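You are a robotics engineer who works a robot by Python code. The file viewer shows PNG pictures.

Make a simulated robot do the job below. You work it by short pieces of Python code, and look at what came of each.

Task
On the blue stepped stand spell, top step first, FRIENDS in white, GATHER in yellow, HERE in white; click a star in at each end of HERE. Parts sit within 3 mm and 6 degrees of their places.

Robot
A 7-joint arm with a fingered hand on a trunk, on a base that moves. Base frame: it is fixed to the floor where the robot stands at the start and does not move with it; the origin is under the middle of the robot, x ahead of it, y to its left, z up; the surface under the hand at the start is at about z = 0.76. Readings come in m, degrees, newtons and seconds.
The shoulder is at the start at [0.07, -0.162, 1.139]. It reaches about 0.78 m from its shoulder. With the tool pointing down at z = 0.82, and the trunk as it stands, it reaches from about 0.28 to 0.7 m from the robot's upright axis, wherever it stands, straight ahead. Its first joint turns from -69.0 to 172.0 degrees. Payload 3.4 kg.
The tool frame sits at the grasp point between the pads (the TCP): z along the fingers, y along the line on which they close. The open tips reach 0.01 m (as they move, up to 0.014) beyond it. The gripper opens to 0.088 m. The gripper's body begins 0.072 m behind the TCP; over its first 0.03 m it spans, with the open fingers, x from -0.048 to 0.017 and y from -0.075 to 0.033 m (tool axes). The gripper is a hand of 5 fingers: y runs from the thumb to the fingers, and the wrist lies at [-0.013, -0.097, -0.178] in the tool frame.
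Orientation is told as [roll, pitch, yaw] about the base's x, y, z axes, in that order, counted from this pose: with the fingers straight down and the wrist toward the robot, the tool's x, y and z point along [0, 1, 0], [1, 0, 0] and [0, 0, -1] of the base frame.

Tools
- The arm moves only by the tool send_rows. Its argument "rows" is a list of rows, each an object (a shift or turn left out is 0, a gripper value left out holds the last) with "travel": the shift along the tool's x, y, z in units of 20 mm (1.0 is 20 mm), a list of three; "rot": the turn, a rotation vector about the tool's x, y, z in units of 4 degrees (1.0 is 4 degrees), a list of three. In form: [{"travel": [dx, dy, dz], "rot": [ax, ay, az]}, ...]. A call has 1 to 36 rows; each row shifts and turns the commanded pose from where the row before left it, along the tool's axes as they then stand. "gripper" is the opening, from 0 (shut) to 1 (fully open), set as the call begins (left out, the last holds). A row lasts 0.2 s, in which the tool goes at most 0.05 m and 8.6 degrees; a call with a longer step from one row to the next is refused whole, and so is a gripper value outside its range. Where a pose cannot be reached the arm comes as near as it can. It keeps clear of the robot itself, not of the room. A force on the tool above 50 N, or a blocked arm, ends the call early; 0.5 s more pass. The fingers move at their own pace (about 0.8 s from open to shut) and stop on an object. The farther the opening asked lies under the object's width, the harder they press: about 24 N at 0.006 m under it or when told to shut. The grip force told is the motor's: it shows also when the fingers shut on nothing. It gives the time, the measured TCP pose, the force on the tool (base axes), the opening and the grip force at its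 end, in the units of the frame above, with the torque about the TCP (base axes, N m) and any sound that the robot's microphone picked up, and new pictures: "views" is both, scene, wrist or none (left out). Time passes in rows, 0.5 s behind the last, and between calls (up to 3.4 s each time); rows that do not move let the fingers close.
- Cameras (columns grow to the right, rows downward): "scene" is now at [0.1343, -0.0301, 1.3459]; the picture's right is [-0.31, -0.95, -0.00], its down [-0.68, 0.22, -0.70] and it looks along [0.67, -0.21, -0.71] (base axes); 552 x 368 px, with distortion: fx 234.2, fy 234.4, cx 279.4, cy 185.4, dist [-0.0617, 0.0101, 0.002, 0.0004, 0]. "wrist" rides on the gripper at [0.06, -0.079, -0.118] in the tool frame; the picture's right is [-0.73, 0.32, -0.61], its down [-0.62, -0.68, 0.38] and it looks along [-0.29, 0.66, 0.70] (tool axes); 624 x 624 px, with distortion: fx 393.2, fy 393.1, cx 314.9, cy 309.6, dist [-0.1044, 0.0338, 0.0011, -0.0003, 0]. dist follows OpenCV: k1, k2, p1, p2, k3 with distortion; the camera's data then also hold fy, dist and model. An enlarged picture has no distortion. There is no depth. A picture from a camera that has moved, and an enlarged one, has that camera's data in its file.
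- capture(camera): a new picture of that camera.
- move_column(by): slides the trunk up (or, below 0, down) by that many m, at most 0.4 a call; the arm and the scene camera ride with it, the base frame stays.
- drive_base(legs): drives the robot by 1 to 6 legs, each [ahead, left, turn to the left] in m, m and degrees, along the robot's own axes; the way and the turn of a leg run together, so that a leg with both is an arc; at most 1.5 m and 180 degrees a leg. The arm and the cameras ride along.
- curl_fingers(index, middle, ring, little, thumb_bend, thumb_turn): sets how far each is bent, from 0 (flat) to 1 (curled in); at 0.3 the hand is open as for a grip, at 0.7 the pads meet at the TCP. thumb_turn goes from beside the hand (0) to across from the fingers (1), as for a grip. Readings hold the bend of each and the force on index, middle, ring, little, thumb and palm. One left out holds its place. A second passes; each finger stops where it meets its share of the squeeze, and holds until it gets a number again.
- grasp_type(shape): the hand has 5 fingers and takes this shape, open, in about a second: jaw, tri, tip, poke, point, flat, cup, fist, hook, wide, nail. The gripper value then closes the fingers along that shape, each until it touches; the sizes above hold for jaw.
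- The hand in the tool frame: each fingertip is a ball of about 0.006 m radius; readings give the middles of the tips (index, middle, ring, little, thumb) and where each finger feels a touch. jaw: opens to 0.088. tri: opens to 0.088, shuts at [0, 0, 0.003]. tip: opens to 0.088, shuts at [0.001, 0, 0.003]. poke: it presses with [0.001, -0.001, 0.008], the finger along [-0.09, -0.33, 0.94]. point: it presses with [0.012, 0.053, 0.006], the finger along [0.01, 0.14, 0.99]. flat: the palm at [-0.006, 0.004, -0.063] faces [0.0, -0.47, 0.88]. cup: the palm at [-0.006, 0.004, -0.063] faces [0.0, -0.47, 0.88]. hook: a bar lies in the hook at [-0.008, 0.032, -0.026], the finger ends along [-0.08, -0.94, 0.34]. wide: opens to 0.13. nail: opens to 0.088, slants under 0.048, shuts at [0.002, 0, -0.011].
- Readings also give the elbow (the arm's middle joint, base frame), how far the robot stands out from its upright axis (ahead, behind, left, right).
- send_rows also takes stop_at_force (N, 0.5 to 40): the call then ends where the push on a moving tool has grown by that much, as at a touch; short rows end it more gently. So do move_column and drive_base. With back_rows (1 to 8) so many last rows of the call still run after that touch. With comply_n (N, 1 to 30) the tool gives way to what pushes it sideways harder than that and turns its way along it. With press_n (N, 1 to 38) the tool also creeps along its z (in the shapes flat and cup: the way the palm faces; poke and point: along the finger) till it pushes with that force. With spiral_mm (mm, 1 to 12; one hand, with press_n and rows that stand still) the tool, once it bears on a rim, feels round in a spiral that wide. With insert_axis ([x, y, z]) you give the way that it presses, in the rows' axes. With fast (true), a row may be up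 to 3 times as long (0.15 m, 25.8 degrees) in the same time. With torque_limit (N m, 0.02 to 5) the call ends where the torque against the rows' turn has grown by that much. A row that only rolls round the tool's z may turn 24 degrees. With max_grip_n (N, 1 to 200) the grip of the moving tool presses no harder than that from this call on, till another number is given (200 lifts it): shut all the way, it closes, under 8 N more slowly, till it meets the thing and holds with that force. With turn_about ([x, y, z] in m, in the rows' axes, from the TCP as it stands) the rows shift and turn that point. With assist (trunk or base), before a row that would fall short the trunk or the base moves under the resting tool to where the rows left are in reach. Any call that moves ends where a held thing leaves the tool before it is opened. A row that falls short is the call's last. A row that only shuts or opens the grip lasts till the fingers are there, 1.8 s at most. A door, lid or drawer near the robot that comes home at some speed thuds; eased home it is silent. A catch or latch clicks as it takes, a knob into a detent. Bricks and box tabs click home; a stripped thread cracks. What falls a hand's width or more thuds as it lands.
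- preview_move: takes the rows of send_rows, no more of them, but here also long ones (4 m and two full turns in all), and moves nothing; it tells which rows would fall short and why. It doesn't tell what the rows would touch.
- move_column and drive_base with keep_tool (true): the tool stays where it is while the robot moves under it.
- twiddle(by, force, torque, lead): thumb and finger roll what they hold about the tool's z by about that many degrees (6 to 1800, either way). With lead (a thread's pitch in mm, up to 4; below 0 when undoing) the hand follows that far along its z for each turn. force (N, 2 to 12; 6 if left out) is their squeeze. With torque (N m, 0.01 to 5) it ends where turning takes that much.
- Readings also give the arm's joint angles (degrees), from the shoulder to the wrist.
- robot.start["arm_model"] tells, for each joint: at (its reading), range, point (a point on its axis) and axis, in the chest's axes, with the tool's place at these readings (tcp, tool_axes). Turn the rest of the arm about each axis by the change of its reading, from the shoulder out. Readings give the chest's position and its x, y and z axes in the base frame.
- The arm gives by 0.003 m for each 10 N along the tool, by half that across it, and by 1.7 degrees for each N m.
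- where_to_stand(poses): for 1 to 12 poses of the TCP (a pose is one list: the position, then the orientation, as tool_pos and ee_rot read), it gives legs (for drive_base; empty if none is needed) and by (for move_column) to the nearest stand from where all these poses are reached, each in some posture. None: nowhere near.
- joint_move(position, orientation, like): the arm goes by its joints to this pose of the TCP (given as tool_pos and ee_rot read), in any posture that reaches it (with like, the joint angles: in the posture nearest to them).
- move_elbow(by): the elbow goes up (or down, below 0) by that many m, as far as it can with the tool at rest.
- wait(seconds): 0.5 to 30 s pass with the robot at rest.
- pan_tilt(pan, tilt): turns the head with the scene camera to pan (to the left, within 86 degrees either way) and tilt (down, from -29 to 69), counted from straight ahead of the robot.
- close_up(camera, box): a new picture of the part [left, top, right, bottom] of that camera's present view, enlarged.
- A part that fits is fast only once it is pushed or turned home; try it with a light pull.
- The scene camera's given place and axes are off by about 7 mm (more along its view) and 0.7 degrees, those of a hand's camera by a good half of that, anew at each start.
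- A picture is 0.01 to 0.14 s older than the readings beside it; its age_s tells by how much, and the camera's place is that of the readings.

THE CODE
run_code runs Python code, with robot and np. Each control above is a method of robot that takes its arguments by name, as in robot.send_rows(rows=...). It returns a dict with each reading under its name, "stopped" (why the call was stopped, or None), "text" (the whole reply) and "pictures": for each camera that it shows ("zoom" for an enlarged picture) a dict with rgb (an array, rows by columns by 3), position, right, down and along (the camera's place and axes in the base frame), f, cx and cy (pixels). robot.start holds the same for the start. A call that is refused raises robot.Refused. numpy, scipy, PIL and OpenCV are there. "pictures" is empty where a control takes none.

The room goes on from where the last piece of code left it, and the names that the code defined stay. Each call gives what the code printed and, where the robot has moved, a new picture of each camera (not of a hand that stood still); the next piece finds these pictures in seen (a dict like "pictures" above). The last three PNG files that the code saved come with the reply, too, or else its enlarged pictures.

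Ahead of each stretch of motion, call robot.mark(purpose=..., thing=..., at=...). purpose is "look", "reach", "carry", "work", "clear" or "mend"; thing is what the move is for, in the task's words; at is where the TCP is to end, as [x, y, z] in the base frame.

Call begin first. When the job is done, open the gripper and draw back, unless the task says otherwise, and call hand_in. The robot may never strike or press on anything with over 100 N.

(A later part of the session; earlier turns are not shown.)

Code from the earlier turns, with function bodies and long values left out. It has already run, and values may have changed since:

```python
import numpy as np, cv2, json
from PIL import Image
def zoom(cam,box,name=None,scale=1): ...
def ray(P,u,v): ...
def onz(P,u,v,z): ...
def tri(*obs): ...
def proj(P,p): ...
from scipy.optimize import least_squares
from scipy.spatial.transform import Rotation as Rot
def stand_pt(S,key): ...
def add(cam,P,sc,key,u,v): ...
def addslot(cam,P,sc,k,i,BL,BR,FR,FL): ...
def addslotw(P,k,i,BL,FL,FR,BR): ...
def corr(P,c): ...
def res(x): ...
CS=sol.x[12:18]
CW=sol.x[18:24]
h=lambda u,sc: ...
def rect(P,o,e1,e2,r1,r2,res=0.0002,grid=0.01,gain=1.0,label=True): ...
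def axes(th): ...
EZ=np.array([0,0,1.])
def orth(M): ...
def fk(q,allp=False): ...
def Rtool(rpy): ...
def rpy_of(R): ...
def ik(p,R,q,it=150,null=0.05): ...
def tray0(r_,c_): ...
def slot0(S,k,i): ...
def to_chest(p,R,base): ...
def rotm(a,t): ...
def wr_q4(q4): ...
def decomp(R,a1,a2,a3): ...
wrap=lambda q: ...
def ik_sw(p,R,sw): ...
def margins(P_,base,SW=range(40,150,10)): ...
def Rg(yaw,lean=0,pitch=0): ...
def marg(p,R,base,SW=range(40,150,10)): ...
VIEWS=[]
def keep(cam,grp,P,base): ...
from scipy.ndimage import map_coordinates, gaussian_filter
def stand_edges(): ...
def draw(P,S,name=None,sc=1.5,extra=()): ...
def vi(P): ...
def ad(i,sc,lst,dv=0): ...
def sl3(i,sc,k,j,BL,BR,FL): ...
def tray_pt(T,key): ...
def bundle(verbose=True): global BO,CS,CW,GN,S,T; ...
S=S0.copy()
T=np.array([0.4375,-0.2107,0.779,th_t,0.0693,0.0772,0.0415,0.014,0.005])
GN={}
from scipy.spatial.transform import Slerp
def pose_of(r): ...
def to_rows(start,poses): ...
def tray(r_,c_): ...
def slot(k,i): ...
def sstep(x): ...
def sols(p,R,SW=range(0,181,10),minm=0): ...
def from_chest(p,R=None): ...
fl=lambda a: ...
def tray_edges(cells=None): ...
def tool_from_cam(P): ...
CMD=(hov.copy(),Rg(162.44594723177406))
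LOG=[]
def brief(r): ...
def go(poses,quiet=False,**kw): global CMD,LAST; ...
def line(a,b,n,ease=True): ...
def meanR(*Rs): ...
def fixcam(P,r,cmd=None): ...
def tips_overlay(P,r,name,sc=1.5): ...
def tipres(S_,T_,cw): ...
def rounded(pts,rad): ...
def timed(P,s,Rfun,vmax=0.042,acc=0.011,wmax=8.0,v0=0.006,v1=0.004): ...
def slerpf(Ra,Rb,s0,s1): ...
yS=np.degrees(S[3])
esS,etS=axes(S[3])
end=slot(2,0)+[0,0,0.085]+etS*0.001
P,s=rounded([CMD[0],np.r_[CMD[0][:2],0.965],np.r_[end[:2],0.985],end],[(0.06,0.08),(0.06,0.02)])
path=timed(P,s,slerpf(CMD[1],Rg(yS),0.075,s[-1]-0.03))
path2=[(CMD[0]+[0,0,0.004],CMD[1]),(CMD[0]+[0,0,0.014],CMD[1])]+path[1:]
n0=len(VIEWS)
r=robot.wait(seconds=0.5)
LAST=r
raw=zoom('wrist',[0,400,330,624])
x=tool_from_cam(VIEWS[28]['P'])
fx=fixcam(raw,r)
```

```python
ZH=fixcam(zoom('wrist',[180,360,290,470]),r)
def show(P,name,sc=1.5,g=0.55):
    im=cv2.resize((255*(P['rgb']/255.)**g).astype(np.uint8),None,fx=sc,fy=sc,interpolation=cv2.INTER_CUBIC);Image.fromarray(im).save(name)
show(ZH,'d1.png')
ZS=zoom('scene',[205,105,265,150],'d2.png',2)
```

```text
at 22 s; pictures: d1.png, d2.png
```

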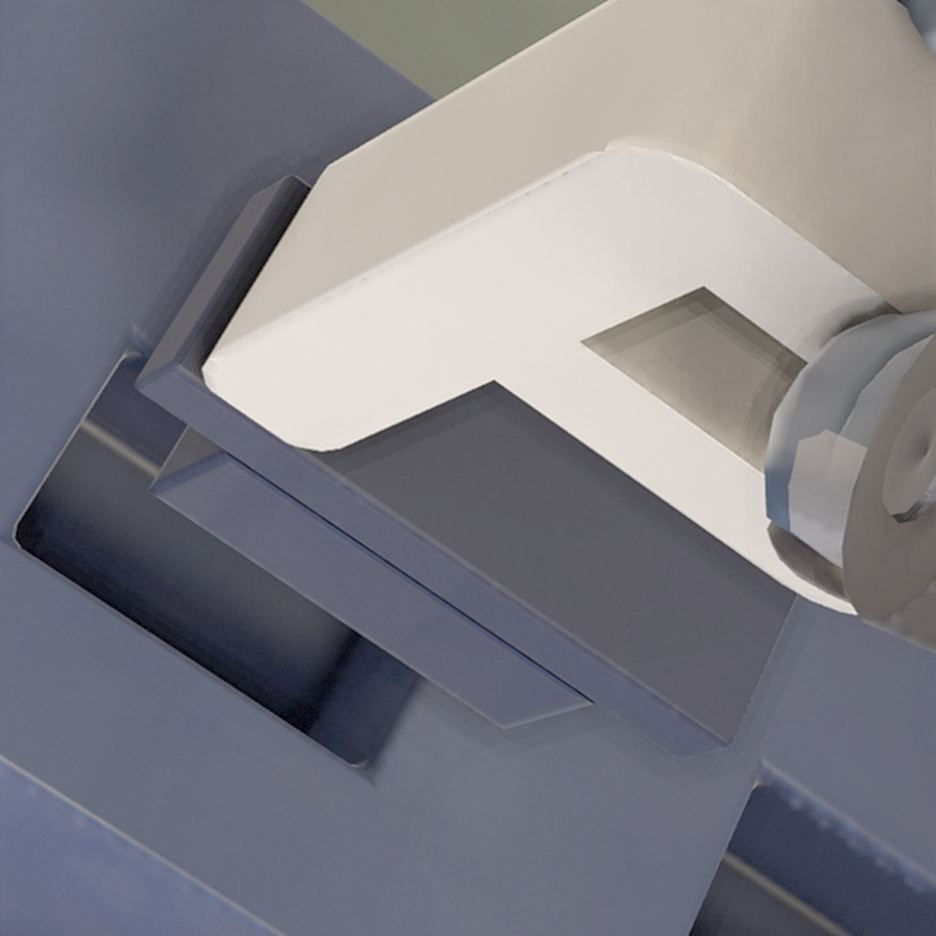

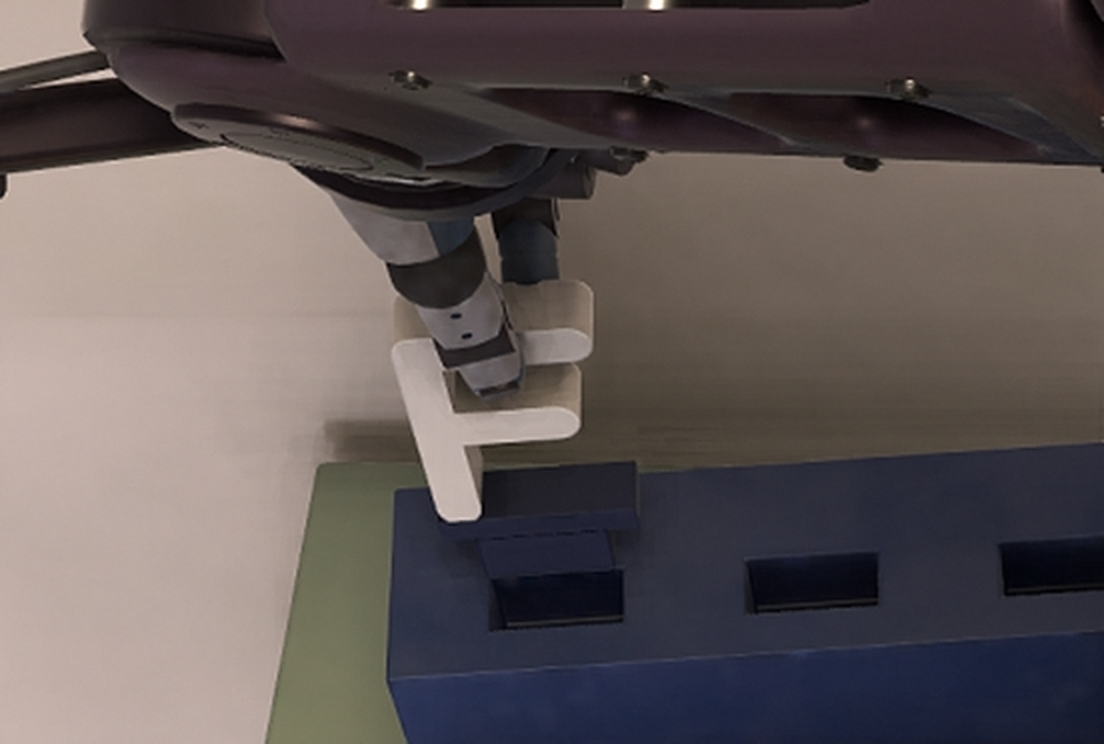

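```python
keep('s','s5',ZS,1);iS=len(VIEWS)-1
ad(iS,2,[(('s',2,0,-1,0),(489,631)),(('s',2,0,1,0),(625,622)),(('s',2,0,1,1),(624,569)),(('s',2,1,-1,1),(745,560)),(('s',2,1,1,1),(879,551)),(('s',2,1,1,0),(880,604)),(('s',2,1,-1,0),(748,614)),(('c',2,-1,1),(395,490)),(('c',2,-1,0),(387,679))])
ad(30,1.5,[(('s',1,0,-1,1),(459,599)),(('s',1,0,1,1),(573,663)),(('s',1,0,-1,0),(413,681)),(('s',1,0,1,0),(533,743)),(('s',1,2,-1,0),(818,889)),(('s',0,0,-1,1),(234,869)),(('c',0,-1,1),(118,625))])
ad(31,1.5,[(('s',2,3,-1,0),(298,596)),(('s',2,3,1,0),(410,669)),(('s',2,5,-1,0),(680,847)),(('s',2,5,1,0),(768,903)),(('s',2,5,1,1),(769,810))])
bundle(False)
yT=np.degrees(T[3]);yS=np.degrees(S[3]);esS,etS=axes(S[3]);es,et=axes(T[3]);MS=np.stack([esS,etS,EZ],1)
Cw=corr(ZH,CW+GN['w5']);Cs=corr(ZS,CS+GN['s5'])
def fres(x):
    o=slot(2,0)+MS@x[:3];M=MS@Rot.from_rotvec(x[3:6]).as_matrix();a,b,L,w,d,hp,ht=x[6:13];r=[]
    W=[((-w,d,hp),(297,176)),((-w,d,0),(256,196)),((-w,-d,hp),(172,364)),((-w,-d,0),(135,384)),((w,-d,hp),(728,747)),((w,-d,0),(684,758)),((-a,-b,-L),(149,491)),((a,-b,-L),(503,728)),((-a,-b,0),(228,452)),((a,-b,0),(594,703)),((-0.0108,-0.0065,0.0485),(704,287)),((-0.0108,-0.0065,0.036),(581,342)),((-0.0108,-0.0065,0.027),(494,380))]
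    Sn=[((w,d,hp),(635,462)),((w,-d,hp),(637,510)),((w,-d,0),(639,527)),((-w,-d,0),(444,540)),((-a,-b,-L),(491,579)),((a,-b,-L),(613,571)),((-0.0108,-0.0065,0.027),(462,446))]
    for C,lst,sc in ((Cw,W,1.5),(Cs,Sn,2)):
        for p,uv in lst: r+=list(proj(C,o+M@p)[0]-h(np.array(uv,float),sc))
    return np.r_[r,(w-0.0208)/0.0002,(d-0.007)/0.0003,ht]
sol=least_squares(fres,[0,0,0.028,0,0,0,0.013,0.006,0.014,0.0208,0.007,0.005,0],x_scale=0.002,loss='soft_l1');x=sol.x
print('plate rel. slot mm',x[:3]*1e3,'rot',np.degrees(x[3:6]),'tab half a,b,L; w,d,hp',x[6:12]*1e3);print(sol.fun.round(1))
o=slot(2,0)+MS@x[:3];M=MS@Rot.from_rotvec(x[3:6]).as_matrix()
print('tab bottom centre rel slot',MS.T@(o+M@[0,0,-x[8]]-slot(2,0))*1e3)
pt,Rt=tool_from_cam(corr(ZH,GN['w5']));print('tool',pt,rpy_of(Rt),'plate in tool',Rt.T@(o-pt)*1e3,'CMD',CMD[0],slot(2,0),yS)
```

```text
plate rel. slot mm [ 1.6699  0.6397 28.1919] rot [-0.2793 -0.0236 -0.1173] tab half a,b,L; w,d,hp [13.8616  7.0367 11.8933 20.7578  6.779   5.2841]
[-2.9 -1.5 -0.6 -0.3  1.1  0.5  1.1 -0.  -0.   0.1 -0.7  0.1 -0.2 -0.3 -0.5  0.5  1.4  0.8  0.7  0.   0.4 -0.  -2.3  0.3 -0.  -0.7  0.5 -0.1 -0.6  0.   0.3
  0.  -0.4  0.  -2.2 -1.3  1.5 -1.7  1.9  0.5 -0.2 -0.7  0. ]
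tab bottom centre rel slot [ 1.6747  0.5817 16.2987]
tool [ 0.7989 -0.0212  0.9639] [ -0.0564  -0.0549 -13.502 ] plate in tool [-0.2207 -2.9675 57.4597] CMD [ 0.7991 -0.0222  0.9647] [ 0.7958 -0.019   0.8782] -13.040280577331993
at 22 s; pictures: none, as the robot has not moved
```

```python
tgt=CMD[0]-esS*0.0017-etS*0.0006-EZ*0.0282
Rr=Rg(yS-0.2)
ps=[(tgt+EZ*z,Rr) for z in (0.023,0.018,0.013,0.008,0.003,-0.001)]
robot.mark(purpose='carry',thing='white F',at=fl(tgt))
r=go(ps,stop_at_force=4)
show(zoom('wrist',[150,330,330,510]),'d1.png');zoom('scene',[205,105,265,150],'d2.png',2);
```

```text
t=24.1 pos [ 0.7987 -0.021   0.9364] rot [  0.1   0.  -13. ] err(mm) [-0.2 -0.6  0.9] F [0.3, 0.2, 0.9] w 0.0082 gf 14.8 ff [7.4, 6.7, 0.0, 0.1, 14.2, 0.0] stop None
    wrist_torque: [0.03, -0.01, 0.0]
    fingertips: [[0.0078, 0.0082, 0.0031], [-0.0079, 0.0091, 0.0033], [-0.0208, -0.004, -0.0547], [-0.0304, -0.0061, -0.0589], [-0.0003, -0.0117, 0.0017]]
    touch: [[0.0078, 0.0054, 0.0038], [-0.0078, 0.0054, 0.0025], -, -, [0.0007, -0.0084, 0.0027]]
    joint angles: [74.4, 6.9, -110.4, 38.9, 57.5, -45.8, 74.0]
    joints allow a turn about the tool's z of: [20.0, -30.0]
at 24 s; pictures: scene, wrist, d1.png, d2.png
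```

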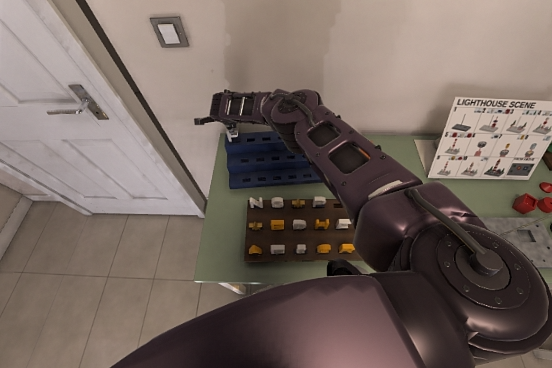

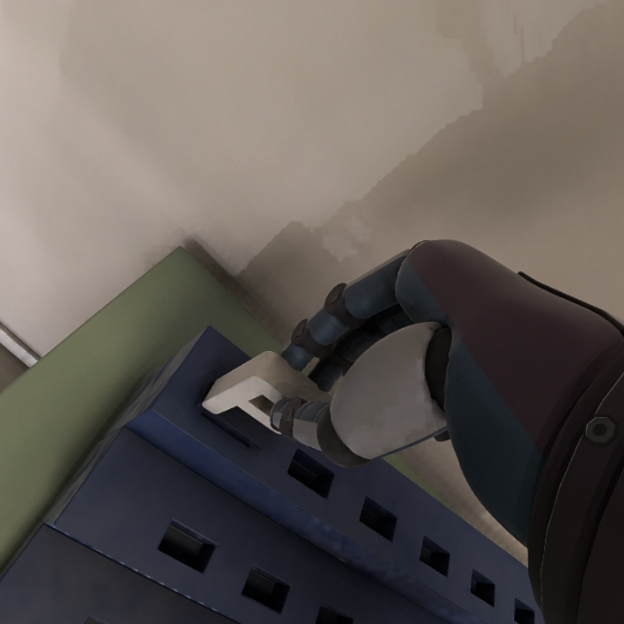

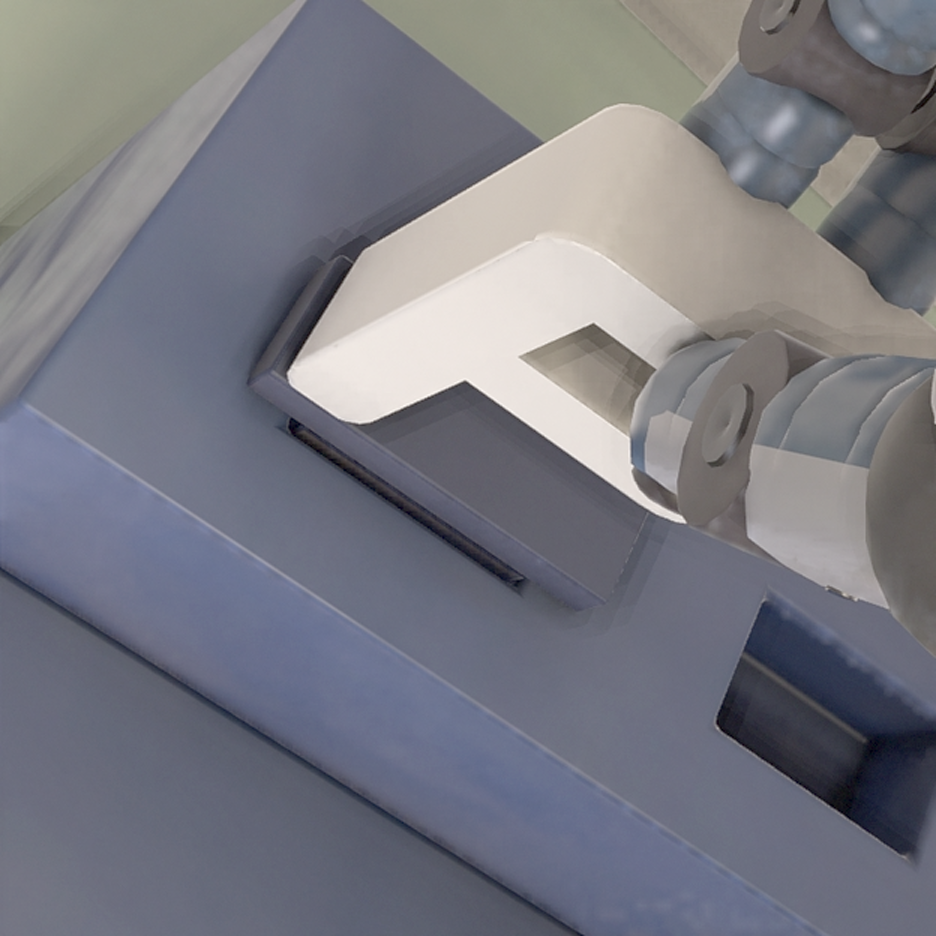

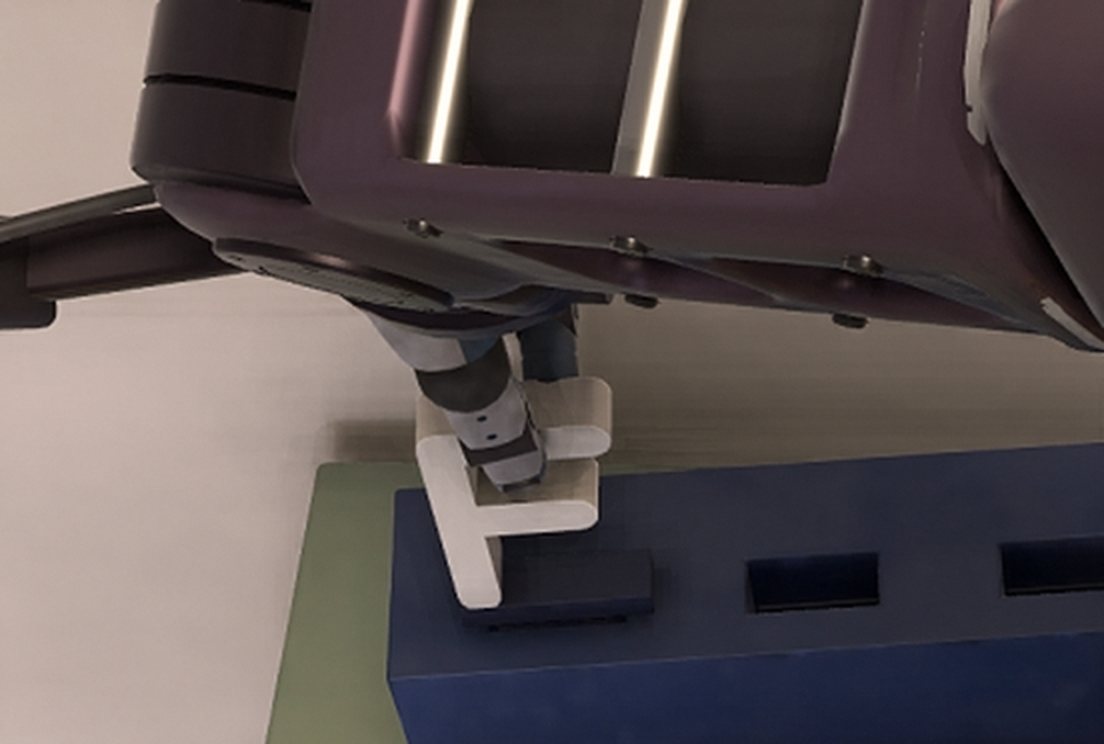

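```python
robot.mark(purpose='work',thing='white F (press home)',at=fl(CMD[0]-EZ*0.002))
c0=CMD
r=go([(c0[0]-EZ*z,c0[1]) for z in (0.0015,0.003)],stop_at_force=3)
show(zoom('wrist',[150,330,330,510]),'d1.png')
```

```text
t=25.3 pos [ 0.7985 -0.0202  0.9369] rot [  0.1   0.  -13. ] err(mm) [-0.4  0.2  4.4] F [-0.4, -0.8, 2.0] w 0.0082 gf 14.6 ff [7.5, 6.8, 0.0, 0.1, 14.8, 0.1] stop stopped in row 2: the force on the tool changed by as much as was asked; the commanded pose now lies on the row's line, as far along as the tool got
    wrist_torque: [0.0, 0.02, 0.0]
    fingertips: [[0.0078, 0.0082, 0.0031], [-0.0078, 0.0079, 0.0032], [-0.0208, -0.004, -0.0547], [-0.0304, -0.0061, -0.0589], [-0.0003, -0.0117, 0.0017]]
    touch: [[0.0083, 0.0046, 0.0027], [-0.008, 0.0058, 0.0033], -, -, [-0.0001, -0.0086, 0.0012]]
    joint angles: [74.2, 6.5, -110.1, 37.9, 57.8, -45.7, 73.2]
    joints allow a turn about the tool's z of: [10.0, -30.0]
    stopped in row 2: the force on the tool changed by as much as was asked; the commanded pose now lies on the row's line, as far along as the tool got
at 25 s; pictures: scene, wrist, d1.png
```

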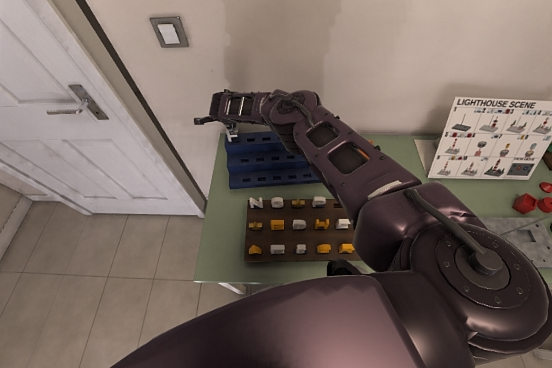

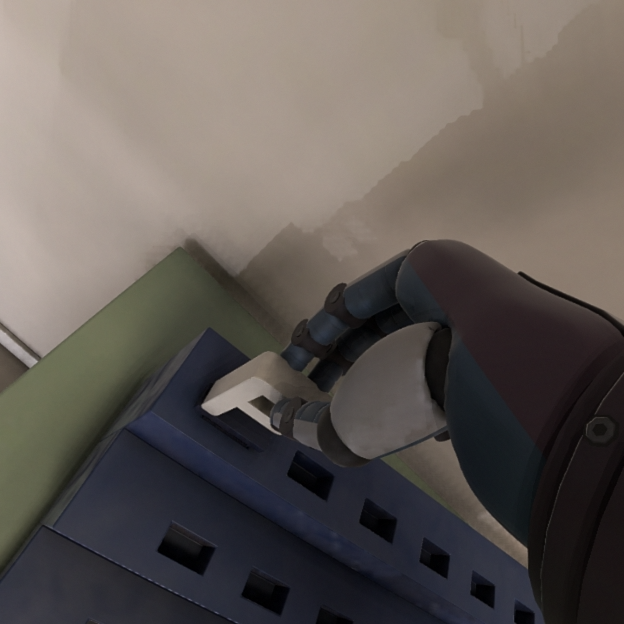

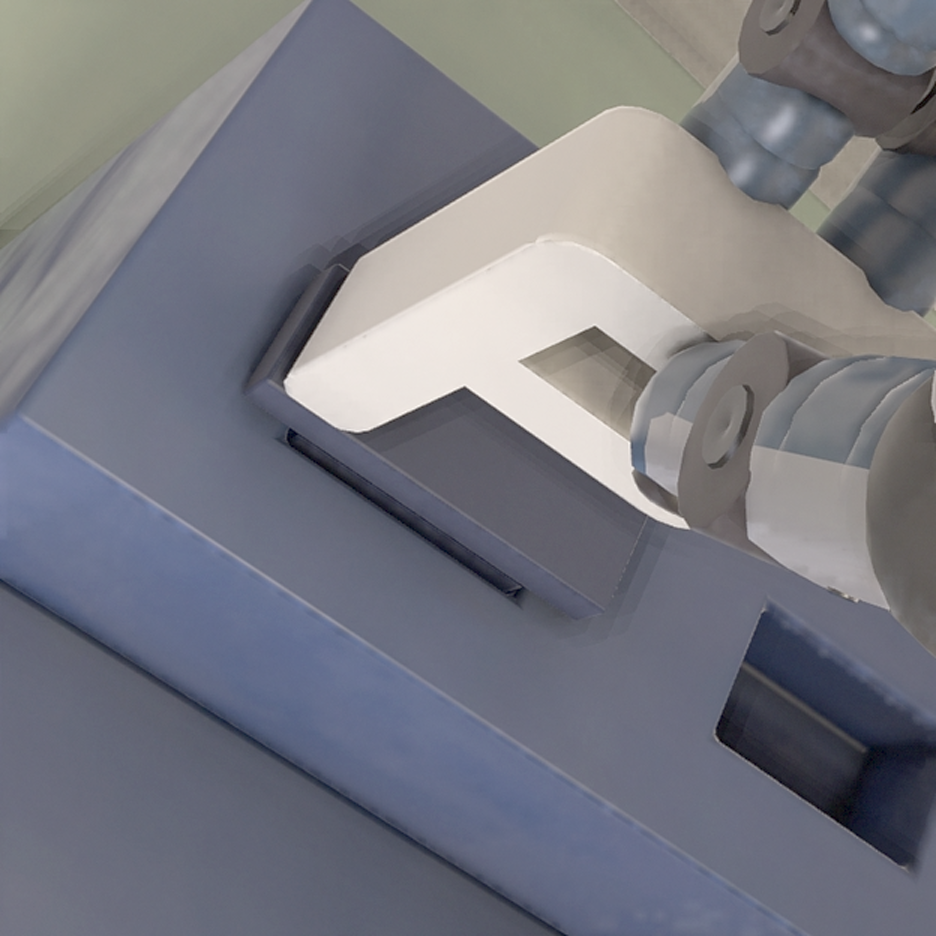

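```python
CMD=(c0[0]+EZ*0.0003,c0[1])
from scipy.optimize import minimize
def grads(P,sig):
    g=np.log(P['rgb'].astype(float).mean(2)+12)
    return gaussian_filter(g,sig,order=(0,1)),gaussian_filter(g,sig,order=(1,0))
def edge_score(P,GR,A,B,n,g0,sign=None,ret=False):
    "A,B: (E,3) ends. mean signed, saturated normal gradient per edge"
    u=np.linspace(0.1,0.9,n)[None,:,None];pts=A[:,None]*(1-u)+B[:,None]*u
    uv=proj(P,pts.reshape(-1,3)).reshape(len(A),n,2);d=uv[:,-1]-uv[:,0];d/=np.linalg.norm(d,axis=1)[:,None]+1e-9
    co=[uv[...,1].ravel(),uv[...,0].ravel()]
    gx=map_coordinates(GR[0],co,order=1).reshape(len(A),n);gy=map_coordinates(GR[1],co,order=1).reshape(len(A),n)
    gn=-gx*d[:,1:2]+gy*d[:,0:1];gt=gx*d[:,0:1]+gy*d[:,1:2]
    v=gn/(np.abs(gn)+2*np.abs(gt)+g0);m=v.mean(1)
    return np.abs(m) if sign is None else m*sign
FILLED={(2,0)}
def stand_fit_edges(skip=()):
    A=[];B=[]
    for k in range(3):
        for i in range(7 if k==2 else 6):
            if (k,i) in FILLED or (k,i) in skip: continue
            c=[stand_pt(S,('s',k,i,sd,bk)) for sd,bk in [(-1,1),(-1,0),(1,0),(1,1)]]
            for j in range(4): A.append(c[j]);B.append(c[(j+1)%4])
    return np.array(A),np.array(B)
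def fit_stand(P,skip=(),rng=0.004):
    "shift of the camera (base axes) that lays the slot rims on the picture"
    A,B=stand_fit_edges(skip);H,W=P['rgb'].shape[:2]
    ok=np.ones(len(A),bool)
    for X in (A,B):
        uv=proj(P,X);ok&=(uv[:,0]>4)&(uv[:,0]<W-5)&(uv[:,1]>4)&(uv[:,1]<H-5)&((X-P['position'])@P['along']>0.05)
    w=np.tile([1,1.5,0.5,0.5],len(A)//4)[ok];A,B=A[ok],B[ok]
    best=np.zeros(3)
    G1=grads(P,2.5);sc=lambda d,G,g0:(edge_score(P,G,A-d,B-d,9,g0,sign=SGN)*w).sum()
    gs=np.arange(-rng,rng+1e-6,0.0005);best=max((MS@[a,b,0] for a in gs for b in gs),key=lambda d:sc(d,G1,0.05))
    G2=grads(P,1.2)
    o=minimize(lambda x:-sc(x*1e-3,G2,0.15)+0.03*(x[2]/1.0)**2,best*1e3,method='Nelder-Mead',options=dict(initial_simplex=best*1e3+np.vstack([np.zeros(3),0.4*np.eye(3)]),xatol=0.02,fatol=1e-4))
    return o.x*1e-3,-o.fun/w.sum(),len(A)//4
SGN=1
def shifted(P,d): Q=dict(P);Q['position']=np.array(P['position'])+d;return Q
FILLED=set()
for SGN in (1,-1):
    for i in (28,30): print(SGN,i,fit_stand(corr(VIEWS[i]['P'],CW+GN['w5']),skip={(2,0)}))
TA,TB,TL,PW,PD,PH=0.01386,0.0068,0.012,0.0208,0.0069,0.0052
PE=np.array([[(-PW,PD,0),(-PW,-PD,0)],[(-PW,PD,PH),(-PW,-PD,PH)],[(-PW,-PD,0),(-TA,-PD,0)],[(TA,-PD,0),(PW,-PD,0)],[(-PW,-PD,PH),(0,-PD,PH)],[(0,-PD,PH),(PW,-PD,PH)],[(PW,-PD,PH),(PW,0.003,PH)],[(PW,-PD,0),(PW,-PD,PH)],[(-PW,-PD,0),(-PW,-PD,PH)],
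 [(-TA,-TB,-TL),(0,-TB,-TL)],[(0,-TB,-TL),(TA,-TB,-TL)],[(TA,-TB,-TL),(TA,-TB,0)],[(-TA,-TB,-TL),(-TA,-TB,0)],[(-TA,-TB,-TL),(-TA,0,-TL)]])
PEW=np.array([1,0.7,0.5,0.5,0.7,0.7,0.6,0.4,0.3,0.8,0.8,1,0.7,0.7])
def fit_part(P,o0,M0,piv=0.053,rng=0.0035,zsig=0.7):
    def pose(x):
        M=M0@Rot.from_rotvec(np.radians(x[3:6])).as_matrix();return o0+M0@(x[:3]*1e-3),M
    def sc(x,G,g0):
        o,M=pose(x);return (edge_score(P,G,o+PE[:,0]@M.T,o+PE[:,1]@M.T,12,g0)*PEW).sum()
    G1=grads(P,2.5);G2=grads(P,1.5);gs=np.arange(-rng*1e3,rng*1e3+0.01,0.25)
    c=sorted(((sc(np.array([a,b,0,0,0,0]),G1,0.004),a,b) for a in gs for b in gs),reverse=True)
    starts=[]
    for v,a,b in c:
        if all(np.hypot(a-p,b-q)>0.7 for p,q in starts): starts.append((a,b))
        if len(starts)==4: break
    res=[]
    for a,b in starts:
        x0=np.array([a,b,0,0,0,0.])
        for G,g0 in ((G1,0.005),(G2,0.008)):
            o=minimize(lambda x:-sc(x,G,g0)+0.05*((x[2]/zsig)**2+((x[3:]/1.5)**2).sum()),x0,method='Nelder-Mead',options=dict(initial_simplex=x0+np.vstack([np.zeros(6),np.diag([.2,.2,.3,.8,.8,.8])]),xatol=0.02,fatol=1e-3));x0=o.x
        res.append((o.fun,o.x))
    res.sort(key=lambda t:t[0]);return pose(res[0][1])+(res[0][1],[round(-t[0],2) for t in res])
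o_,M_,x_,scs=fit_part(Cw,slot(2,0)+MS@[0,0,0.0282],MS);print(x_,scs,MS.T@(o_+M_@[0,0,-TL]-slot(2,0))*1e3)
draw(Cw,S,'d1.png',1,[(o_+M_@a,o_+M_@b) for a,b in PE])
Pw=corr(seen['wrist'],CW);pt,Rt=tool_from_cam(seen['wrist'])
for nm,uv in [('DIP',(300,330)),('PIP',(334,294))]:
    o,d=ray(Pw,*uv);o=Rt.T@(o-pt);d=Rt.T@d;print(nm,o+d*(0.0155-o[0])/d[0])
```

```text
1 28 (array([-0.0001,  0.0001,  0.0002]), np.float64(0.5744989743318513), 1)
1 30 (array([0.0002, 0.0001, 0.0002]), np.float64(0.5269196932465122), 3)
-1 28 (array([-0.003 ,  0.0022, -0.0001]), np.float64(0.07831398301997572), 1)
-1 30 (array([-0.0035,  0.0052,  0.0001]), np.float64(0.060953602569122856), 3)
[ 1.5086  0.5712  0.1111 -1.5651  0.3728  0.3865] [np.float64(6.58), np.float64(5.16), np.float64(4.95), np.float64(4.37)] [ 1.4316  0.2432 16.3158]
DIP [ 0.0155  0.0143 -0.0087]
PIP [ 0.0155  0.0271 -0.0238]
at 25 s; pictures: d1.png
```

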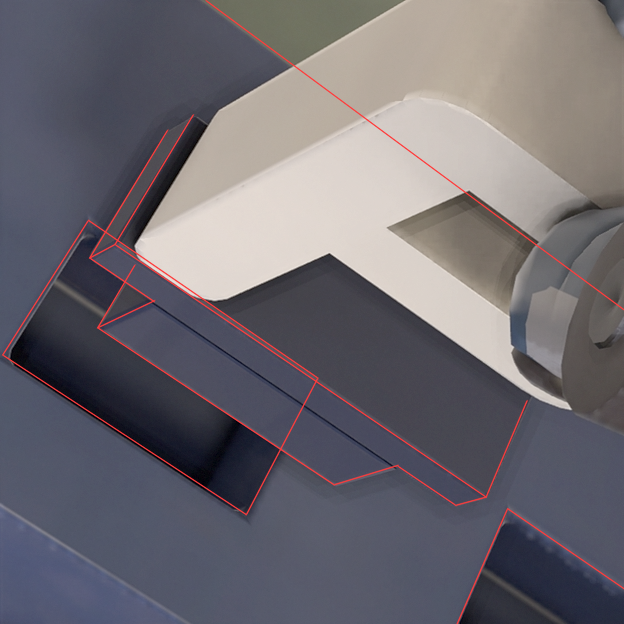

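```python
SGN=1;FILLED={(2,0)}
def go(poses,quiet=False,**kw):
    global CMD,LAST
    start=CMD;rows=to_rows(CMD,poses);r=robot.send_rows(rows=rows,**kw);LAST=r
    CMD=(np.array(poses[-1][0]).copy(),poses[-1][1].copy())
    if r['stopped']:
        pm=pose_of(r)[0];pts=[start]+list(poses);best=None
        for a,b in zip(pts[:-1],pts[1:]):
            d=b[0]-a[0];u=np.clip((pm-a[0])@d/max(d@d,1e-12),0,1);q=a[0]+u*d
            if best is None or np.linalg.norm(q-pm)<best[0]: best=(np.linalg.norm(q-pm),q,b[1])
        CMD=(best[1],best[2].copy())
    LOG.append((CMD,r))
    if not quiet: brief(r)
    return r
def brief(r):
    p,R=pose_of(r)
    print('t=%.1f pos %s rot %s err %s F %s w %.4f ff %s'%(r['clock'],p,np.array(r['ee_rot']),((p-CMD[0])*1e3).round(1),r['contact_force'],r['width'],np.array(r['finger forces'])))
    for l in r['text'].split('\n'):
        if not l.startswith(('clock','tool_pos','ee_rot','contact_force','width','gripper_force','shape','finger forces','elbow','trunk travel','robot x','stands out','chest','head pan','bend','wrist_torque','fingertips','joints allow')): print('    '+l)
GRIP={'F':(0,.053),'R':(-.004,.053),'I':(0,.053),'E':(-.001,.053),'N':(-.008,.036),'D':(-.005,.053),'S':(0,.0522),'G':(.0005,.0515),'A':(.001,.033),'T':(0,.053),'H':(0,.0322),'*':(0,.0268)}
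def grip_pose(base,th,L,lean):
    e_s,e_t=axes(th);ds,zc=GRIP[L];R=Rg(np.degrees(th),lean)
    return base+ds*e_s+zc*EZ+0.002*e_t-R@[0,0,0.0027],R
def reach_path(job,up):
    g=grip_pose(tray(*job['cell']),T[3],job['L'],job['lean'])
    ztop=tray(0,0)[2]+0.058
    a=CMD[0]+EZ*up;b=np.r_[g[0][:2],max(ztop+0.045,g[0][2]+0.045)]
    P,s=rounded([CMD[0],a,b,g[0]],[(0.028,0.05),(0.06,0.028)])
    return timed(P,s,slerpf(CMD[1],g[1],up-0.015,s[-1]-(b[2]-g[0][2])*0.8),v0=0.008,v1=0.005),g
def ok(path):
    t=robot.preview_move(rows=to_rows(CMD,path))['text'].split('\n')[0];print(len(path),'rows:',t);return t.startswith('every row')
def release_and_reach(job,prev,opening=0.34):
    path,g=reach_path(job,0.045+max(0,0.053-GRIP[prev['L']][1]))
    if not ok(path): return None
    robot.mark(purpose='clear',thing=prev['name'],at=fl(CMD[0]));go([CMD],quiet=True,gripper=opening)
    robot.mark(purpose='reach',thing=job['name'],at=fl(g[0]));return go(path)
def J(L,col,cell,sl,lean=0): return dict(L=L,name=(col+' '+L if L!='*' else 'star'),cell=cell,slot=sl,lean=lean)
JOBS=[J('F','white',(2,4),(2,0)),J('R','white',(1,6),(2,1)),J('I','white',(0,2),(2,2),12),J('E','white',(2,5),(2,3)),J('N','white',(2,0),(2,4),12),J('D','white',(1,2),(2,5),8),J('S','white',(2,1),(2,6),6),
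J('G','yellow',(2,6),(1,0)),J('A','yellow',(0,0),(1,1),22),J('T','yellow',(1,5),(1,2)),J('H','yellow',(1,3),(1,3)),J('E','yellow',(1,1),(1,4),12),J('R','yellow',(0,4),(1,5),6),
J('H','white',(0,5),(0,1)),J('E','white',(1,4),(0,2)),J('R','white',(0,6),(0,3)),J('E','white',(0,1),(0,4),15),J('*','',(1,0),(0,0),14),J('*','',(2,2),(0,5))]
def part_edges(o,M): return [(o+M@a,o+M@b) for a,b in PE]
def look_pick(job):
    "fit the waiting part's plate in the wrist picture"
    r=LAST;P=corr(fixcam(zoom('wrist',BOXP(job)),r,CMD),CW);e_s,e_t=axes(T[3]);M0=np.stack([e_s,e_t,EZ],1)
    o0=tray(*job['cell']);draw(P,S,'d1.png',1,part_edges(o0,M0)[:9]);return P
def BOXP(job,o=None,half=62):
    Pw=corr(fixcam(robot.capture(camera='wrist')['pictures']['wrist'],LAST,CMD),CW)
    u,v=proj(Pw,(tray(*job['cell']) if o is None else o)+EZ*0.008)[0];return [int(u-half),int(v-half),int(u+half),int(v+half)]
r=release_and_reach(JOBS[1],JOBS[0])
if r: Pp=look_pick(JOBS[1])
```

```text
20 rows: every row is in reach
t=32.4 pos [ 0.3774 -0.4059  0.8355] rot [  0.   -0.1 -16.9] err [ 2.1  0.2 -1.7] F [-0.7, 0.1, -0.6] w 0.0309 ff [0.  0.  0.  0.1 0.  0. ]
    joint angles: [48.9, 84.7, -129.8, 104.0, -39.5, -40.6, 148.5]
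at 32 s; pictures: scene, wrist, d1.png
```

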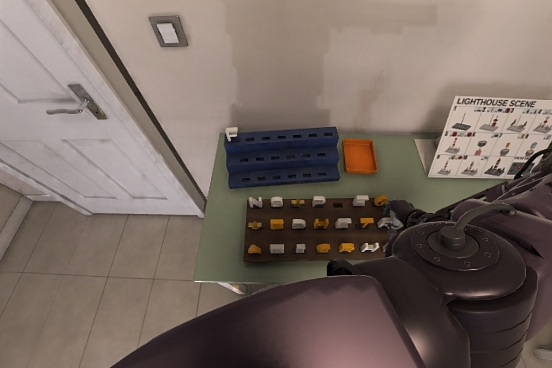

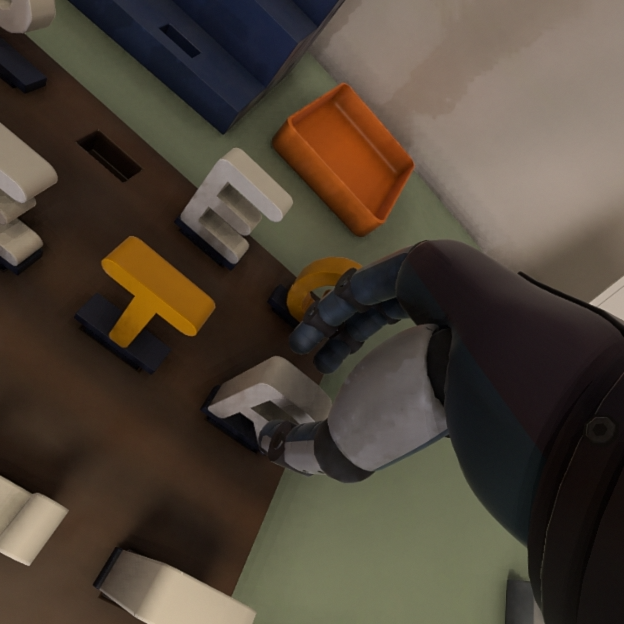

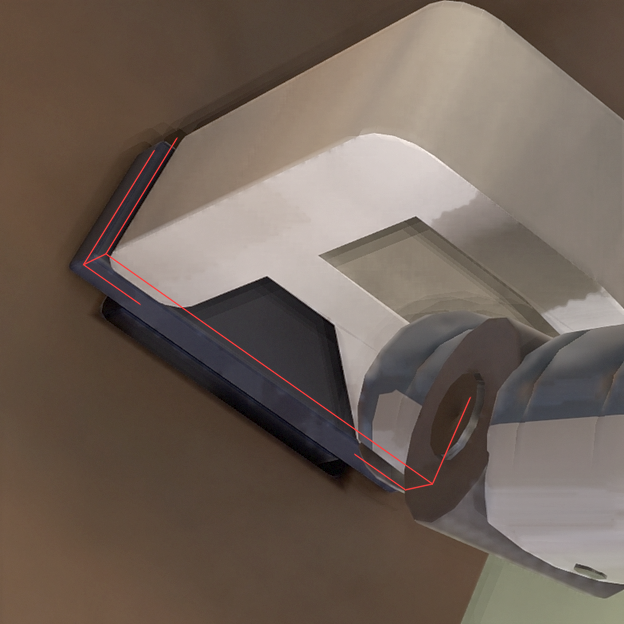

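```python
BIAS=np.zeros(2);HOV=0.022
def carry_path(job):
    ds,zc=GRIP[job['L']];sl=slot(*job['slot'])
    g=grip_pose(sl-esS*BIAS[0]-etS*BIAS[1]+EZ*HOV,S[3],job['L'],job['lean'])
    below=zc+0.0027+TL   # tab bottom under the TCP
    zclear=tray(0,0)[2]+0.058+below+0.012
    a=np.r_[CMD[0][:2],zclear+0.012]
    b=g[0]-etS*0.05;b[2]=max(g[0][2]+0.012,zclear+0.006)
    if job['slot'][0]==0:
        b=np.r_[g[0][:2],zclear+0.012];pts=[CMD[0],a,b,g[0]];rad=[(0.03,0.035),(0.035,0.03)]
    else:
        c=np.r_[g[0][:2],b[2]];pts=[CMD[0],a,b,c,g[0]];rad=[(0.03,0.04),(0.04,0.025),(0.025,0.012)]
    P,s=rounded(pts,rad)
    path=timed(P,s,slerpf(CMD[1],g[1],0.05,s[-1]-0.03),v0=0.002,v1=0.004)
    return path,g
STAT=[]
def look_place(job,name='d1.png'):
    r=LAST;ds,zc=GRIP[job['L']];sl=slot(*job['slot'])
    k,i=job['slot'];full=corr(fixcam(robot.capture(camera='wrist')['pictures']['wrist'],r,CMD),CW)
    u,v=proj(full,sl)[0]
    bx=[int(u-110),int(v-90),int(u+190),int(v+210)];dy=max(0,bx[3]-624);bx[1]-=dy;bx[3]-=dy;dx=max(0,-bx[0]);bx[0]+=dx;bx[2]+=dx
    Pw=corr(fixcam(zoom('wrist',bx),r,CMD),CW);d,q,n=fit_stand(Pw,skip={job['slot']})
    Pn=fixcam(zoom('wrist',BOXP(job,sl+EZ*0.008,60)),r,CMD);pt,Rt=tool_from_cam(Pn);pt=pt+d;Pn=shifted(corr(Pn,CW),d)
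    o0=pt+Rt@[0,0,0.0027]-ds*esS-zc*EZ-0.002*etS
    o,M,x,scs=fit_part(Pn,o0,MS)
    tb=MS.T@(o+M@[0,0,-TL]-sl);job['fit']=(tb,x,o,M);STAT.append((job['name'],CMD[0],pose_of(r)[0],pt,tb,x))
    print('stand fit q %.2f n %d; true-CMD'%(q,n),((pt-CMD[0])*1e3).round(1),'true-read',((pt-pose_of(r)[0])*1e3).round(1),'| in hand',x.round(1),np.array(scs),'| TAB-SLOT mm',(tb*1e3).round(2))
    draw(Pn,S,name,1,part_edges(o,M));return Pn,Pw
def grip_and_carry(job,force=15):
    path,g=carry_path(job)
    if not ok(path): return None
    robot.mark(purpose='reach',thing=job['name'],at=fl(CMD[0]));r=go([CMD],gripper=0.0,max_grip_n=force)
    ff=r['finger forces']
    if min(ff[0],ff[1],ff[4])<2 or r['width']<0.004: print('GRIP DOUBTFUL');return None
    robot.mark(purpose='carry',thing=job['name'],at=fl(g[0]));r=go(path)
    if not r['stopped']: look_place(job)
    return r
r=grip_and_carry(JOBS[1])
```

```text
21 rows: every row is in reach
t=34.1 pos [ 0.3774 -0.4059  0.8355] rot [  0.   -0.1 -16.9] err [ 2.1  0.2 -1.7] F [0.1, 0.2, -0.8] w 0.0091 ff [ 7.   6.6  0.   0.  13.7  0. ]
    mean force: [0.13, 0.08, 0.11]
    touch: [[0.0076, 0.0057, 0.003], [-0.0071, 0.0059, 0.0024], -, -, [-0.0004, -0.0086, 0.0026]]
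    joint angles: [48.9, 84.7, -129.8, 104.0, -39.5, -40.6, 148.5]
t=39.4 pos [ 0.7873 -0.0706  0.9562] rot [  0.2   0.1 -13.1] err [ 1.3 -0.6  0.3] F [-0.5, -0.1, 0.4] w 0.0086 ff [ 6.8  6.   0.1  0.  12.8  0.1]
    touch: [[0.0066, 0.0059, 0.0031], [-0.0073, 0.0064, 0.0025], -, -, [-0.0005, -0.0077, 0.0019]]
    joint angles: [69.7, 21.1, -90.0, 57.3, 41.4, -56.2, 71.0]
stand fit q 0.55 n 5; true-CMD [1.1 0.4 1. ] true-read [-0.2  1.   0.7] | in hand [ 0.8 -2.8  0.5 -0.8 -1.   0.7] [4.57 4.46 3.96 3.95] | TAB-SLOT mm [ 0.4  -1.96 11.45]
at 39 s; pictures: scene, wrist, d1.png
```

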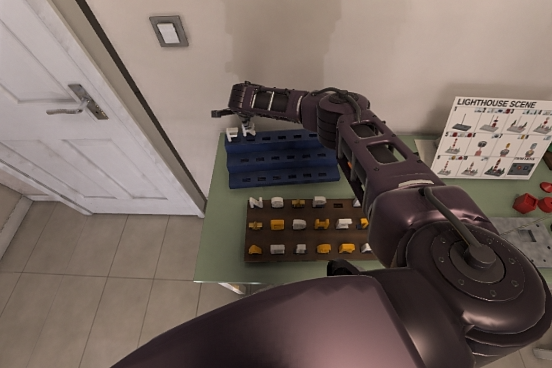

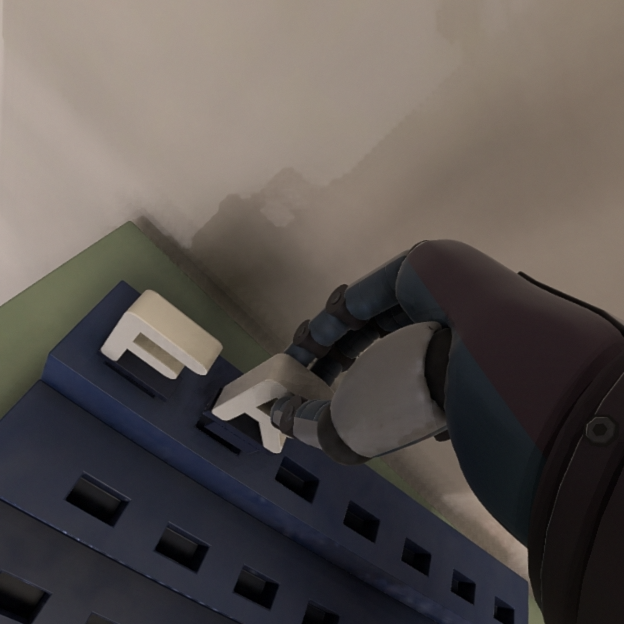

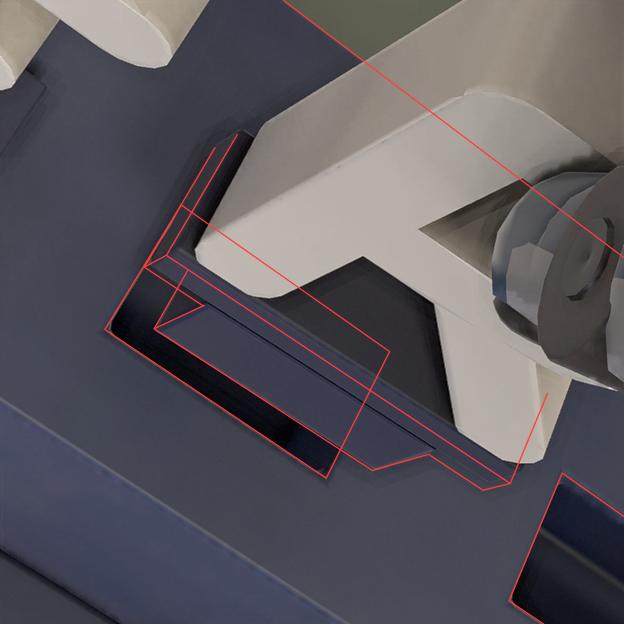

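```python
def fit_part(P,piv,arm,M0,rng=5.0):
    "piv: grip point; arm: plate origin from the grip point (part axes)"
    def pose(x):
        M=M0@Rot.from_rotvec(np.radians(x[3:6])).as_matrix();return piv+M0@(x[:3]*1e-3)+M@arm,M
    def sc(x,G,g0):
        o,M=pose(x);return (edge_score(P,G,o+PE[:,0]@M.T,o+PE[:,1]@M.T,12,g0)*PEW).sum()
    G1=grads(P,2.5);G2=grads(P,1.4);gs=np.arange(-rng,rng+0.01,0.3)
    c=sorted(((sc(np.array([a,0,0,b,0,0]),G1,0.004),a,b) for a in gs*0.7 for b in gs*1.2),reverse=True)
    starts=[]
    for v,a,b in c:
        if all(np.hypot(a-p,b-q)>0.7 for p,q in starts): starts.append((a,b))
        if len(starts)==5: break
    res=[];sg=np.array([2,1.0,0.8,4,2,2])
    for a,b in starts:
        x0=np.array([a,0,0,b,0,0.])
        for G,g0 in ((G1,0.005),(G2,0.008),(G2,0.008)):
            o=minimize(lambda x:-sc(x,G,g0)+0.05*((x/sg)**2).sum(),x0,method='Nelder-Mead',options=dict(initial_simplex=x0+np.vstack([np.zeros(6),np.diag([.3,.3,.3,.4,.4,.8])]),xatol=0.02,fatol=1e-3));x0=o.x
        res.append((o.fun,o.x))
    res.sort(key=lambda t:t[0]);return pose(res[0][1])+(res[0][1],[round(-t[0],2) for t in res])
def look_place(job,name='d1.png'):
    r=LAST;ds,zc=GRIP[job['L']];sl=slot(*job['slot'])
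    full=corr(fixcam(robot.capture(camera='wrist')['pictures']['wrist'],r,CMD),CW)
    u,v=proj(full,sl)[0]
    bx=[int(u-110),int(v-90),int(u+190),int(v+210)];dy=max(0,bx[3]-624);bx[1]-=dy;bx[3]-=dy;dx=max(0,-bx[0]);bx[0]+=dx;bx[2]+=dx
    Pw=corr(fixcam(zoom('wrist',bx),r,CMD),CW);d,q,n=fit_stand(Pw,skip={job['slot']})
    Pn=fixcam(zoom('wrist',BOXP(job,sl+EZ*0.008,60)),r,CMD);pt,Rt=tool_from_cam(Pn);pt=pt+d;Pn=shifted(corr(Pn,CW),d)
    o,M,x,scs=fit_part(Pn,pt+Rt@[0,-0.002,0.0027],np.array([-ds,0,-zc]),MS)
    tb=MS.T@(o+M@[0,0,-TL]-sl);job['fit']=(tb,x,o,M,pt);STAT.append((job['name'],CMD[0],pose_of(r)[0],pt,tb,x))
    print('stand fit q %.2f n %d; true-CMD'%(q,n),((pt-CMD[0])*1e3).round(1),'true-read',((pt-pose_of(r)[0])*1e3).round(1),'| in hand',x.round(1),np.array(scs),'| TAB-SLOT mm',(tb*1e3).round(2))
    Q=dict(Pn);Q['rgb']=(255*np.clip(Pn['rgb']/150.,0,1)).astype(np.uint8)
    a=draw(Q,S,None,1,part_edges(o,M));b=(255*(Q['rgb']/255.)**0.7).astype(np.uint8)
    Image.fromarray(np.hstack([a[90:540,60:600],b[90:540,60:600]])).save(name);return Pn,Pw
_=look_place(JOBS[1])
```

```text
stand fit q 0.55 n 5; true-CMD [1.1 0.4 1. ] true-read [-0.2  0.9  0.7] | in hand [ 0.1 -0.2  0.5 -2.6 -0.7  1.3] [5.29 4.89 4.6  4.35 4.27] | TAB-SLOT mm [ 0.25 -2.01 11.54]
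at 39 s; pictures: d1.png
```

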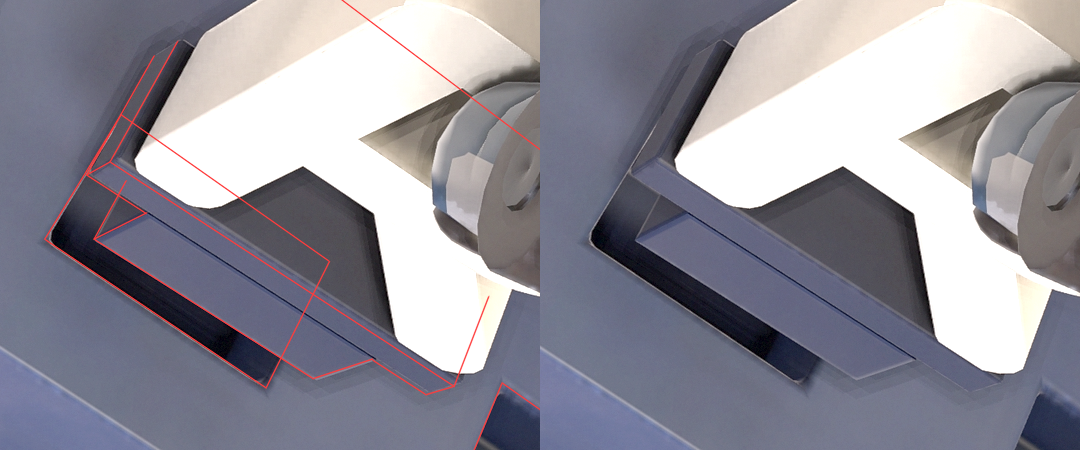

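```python
def insert(job,force=3.5,deep=0.0138):
    tb,x,o,M,pt=job['fit'];tab=o+M@[0,0,-TL];a=tab-pt
    Rc=Rot.from_rotvec(-MS@np.radians(x[3:6]*[1,0.8,0.6])).as_matrix()
    base=CMD[0]-MS@tb-(Rc@a-a);R=Rc@CMD[1]   # TCP with the tab's bottom at the slot's mouth
    zs=np.linspace(tb[2],-deep,int(np.ceil((tb[2]+deep)/0.005))+1)[1:]
    robot.mark(purpose='carry',thing=job['name'],at=fl(base-EZ*TL))
    r=go([(base+EZ*z,R) for z in zs],stop_at_force=force)
    depth=base[2]-pose_of(r)[0][2]+(pose_of(LOG[-2][1])[0][2]-LOG[-2][0][0][2])*0.5
    print('depth mm %.1f'%(depth*1e3));job['depth']=depth
    return depth>0.0095
def grip_pose(base,th,L,lean,pitch=3.0):
    e_s,e_t=axes(th);ds,zc=GRIP[L];R=Rg(np.degrees(th),lean,pitch)
    return base+ds*e_s+zc*EZ-R@[0,-0.002,0.0027],R
if insert(JOBS[1]):
    FILLED.add(JOBS[1]['slot'])
    show(zoom('wrist',[150,330,330,510]),'d2.png',1)
    path,g=reach_path(JOBS[2],0.045);ok(path)
```

```text
t=40.9 pos [ 0.7855 -0.0703  0.9326] rot [  0.6  -2.3 -13.6] err [ 0.5 -0.1  1.8] F [0.3, 0.2, 1.3] w 0.0086 ff [ 7.   6.1  0.1  0.  13.6  0. ]
    touch: [[0.0075, 0.0058, 0.0031], [-0.007, 0.0053, 0.0031], -, -, [0.0004, -0.0074, 0.0019]]
    joint angles: [66.7, 20.1, -90.4, 55.4, 35.8, -53.0, 75.3]
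depth mm 12.1
16 rows: every row is in reach
at 41 s; pictures: scene, wrist, d2.png
```

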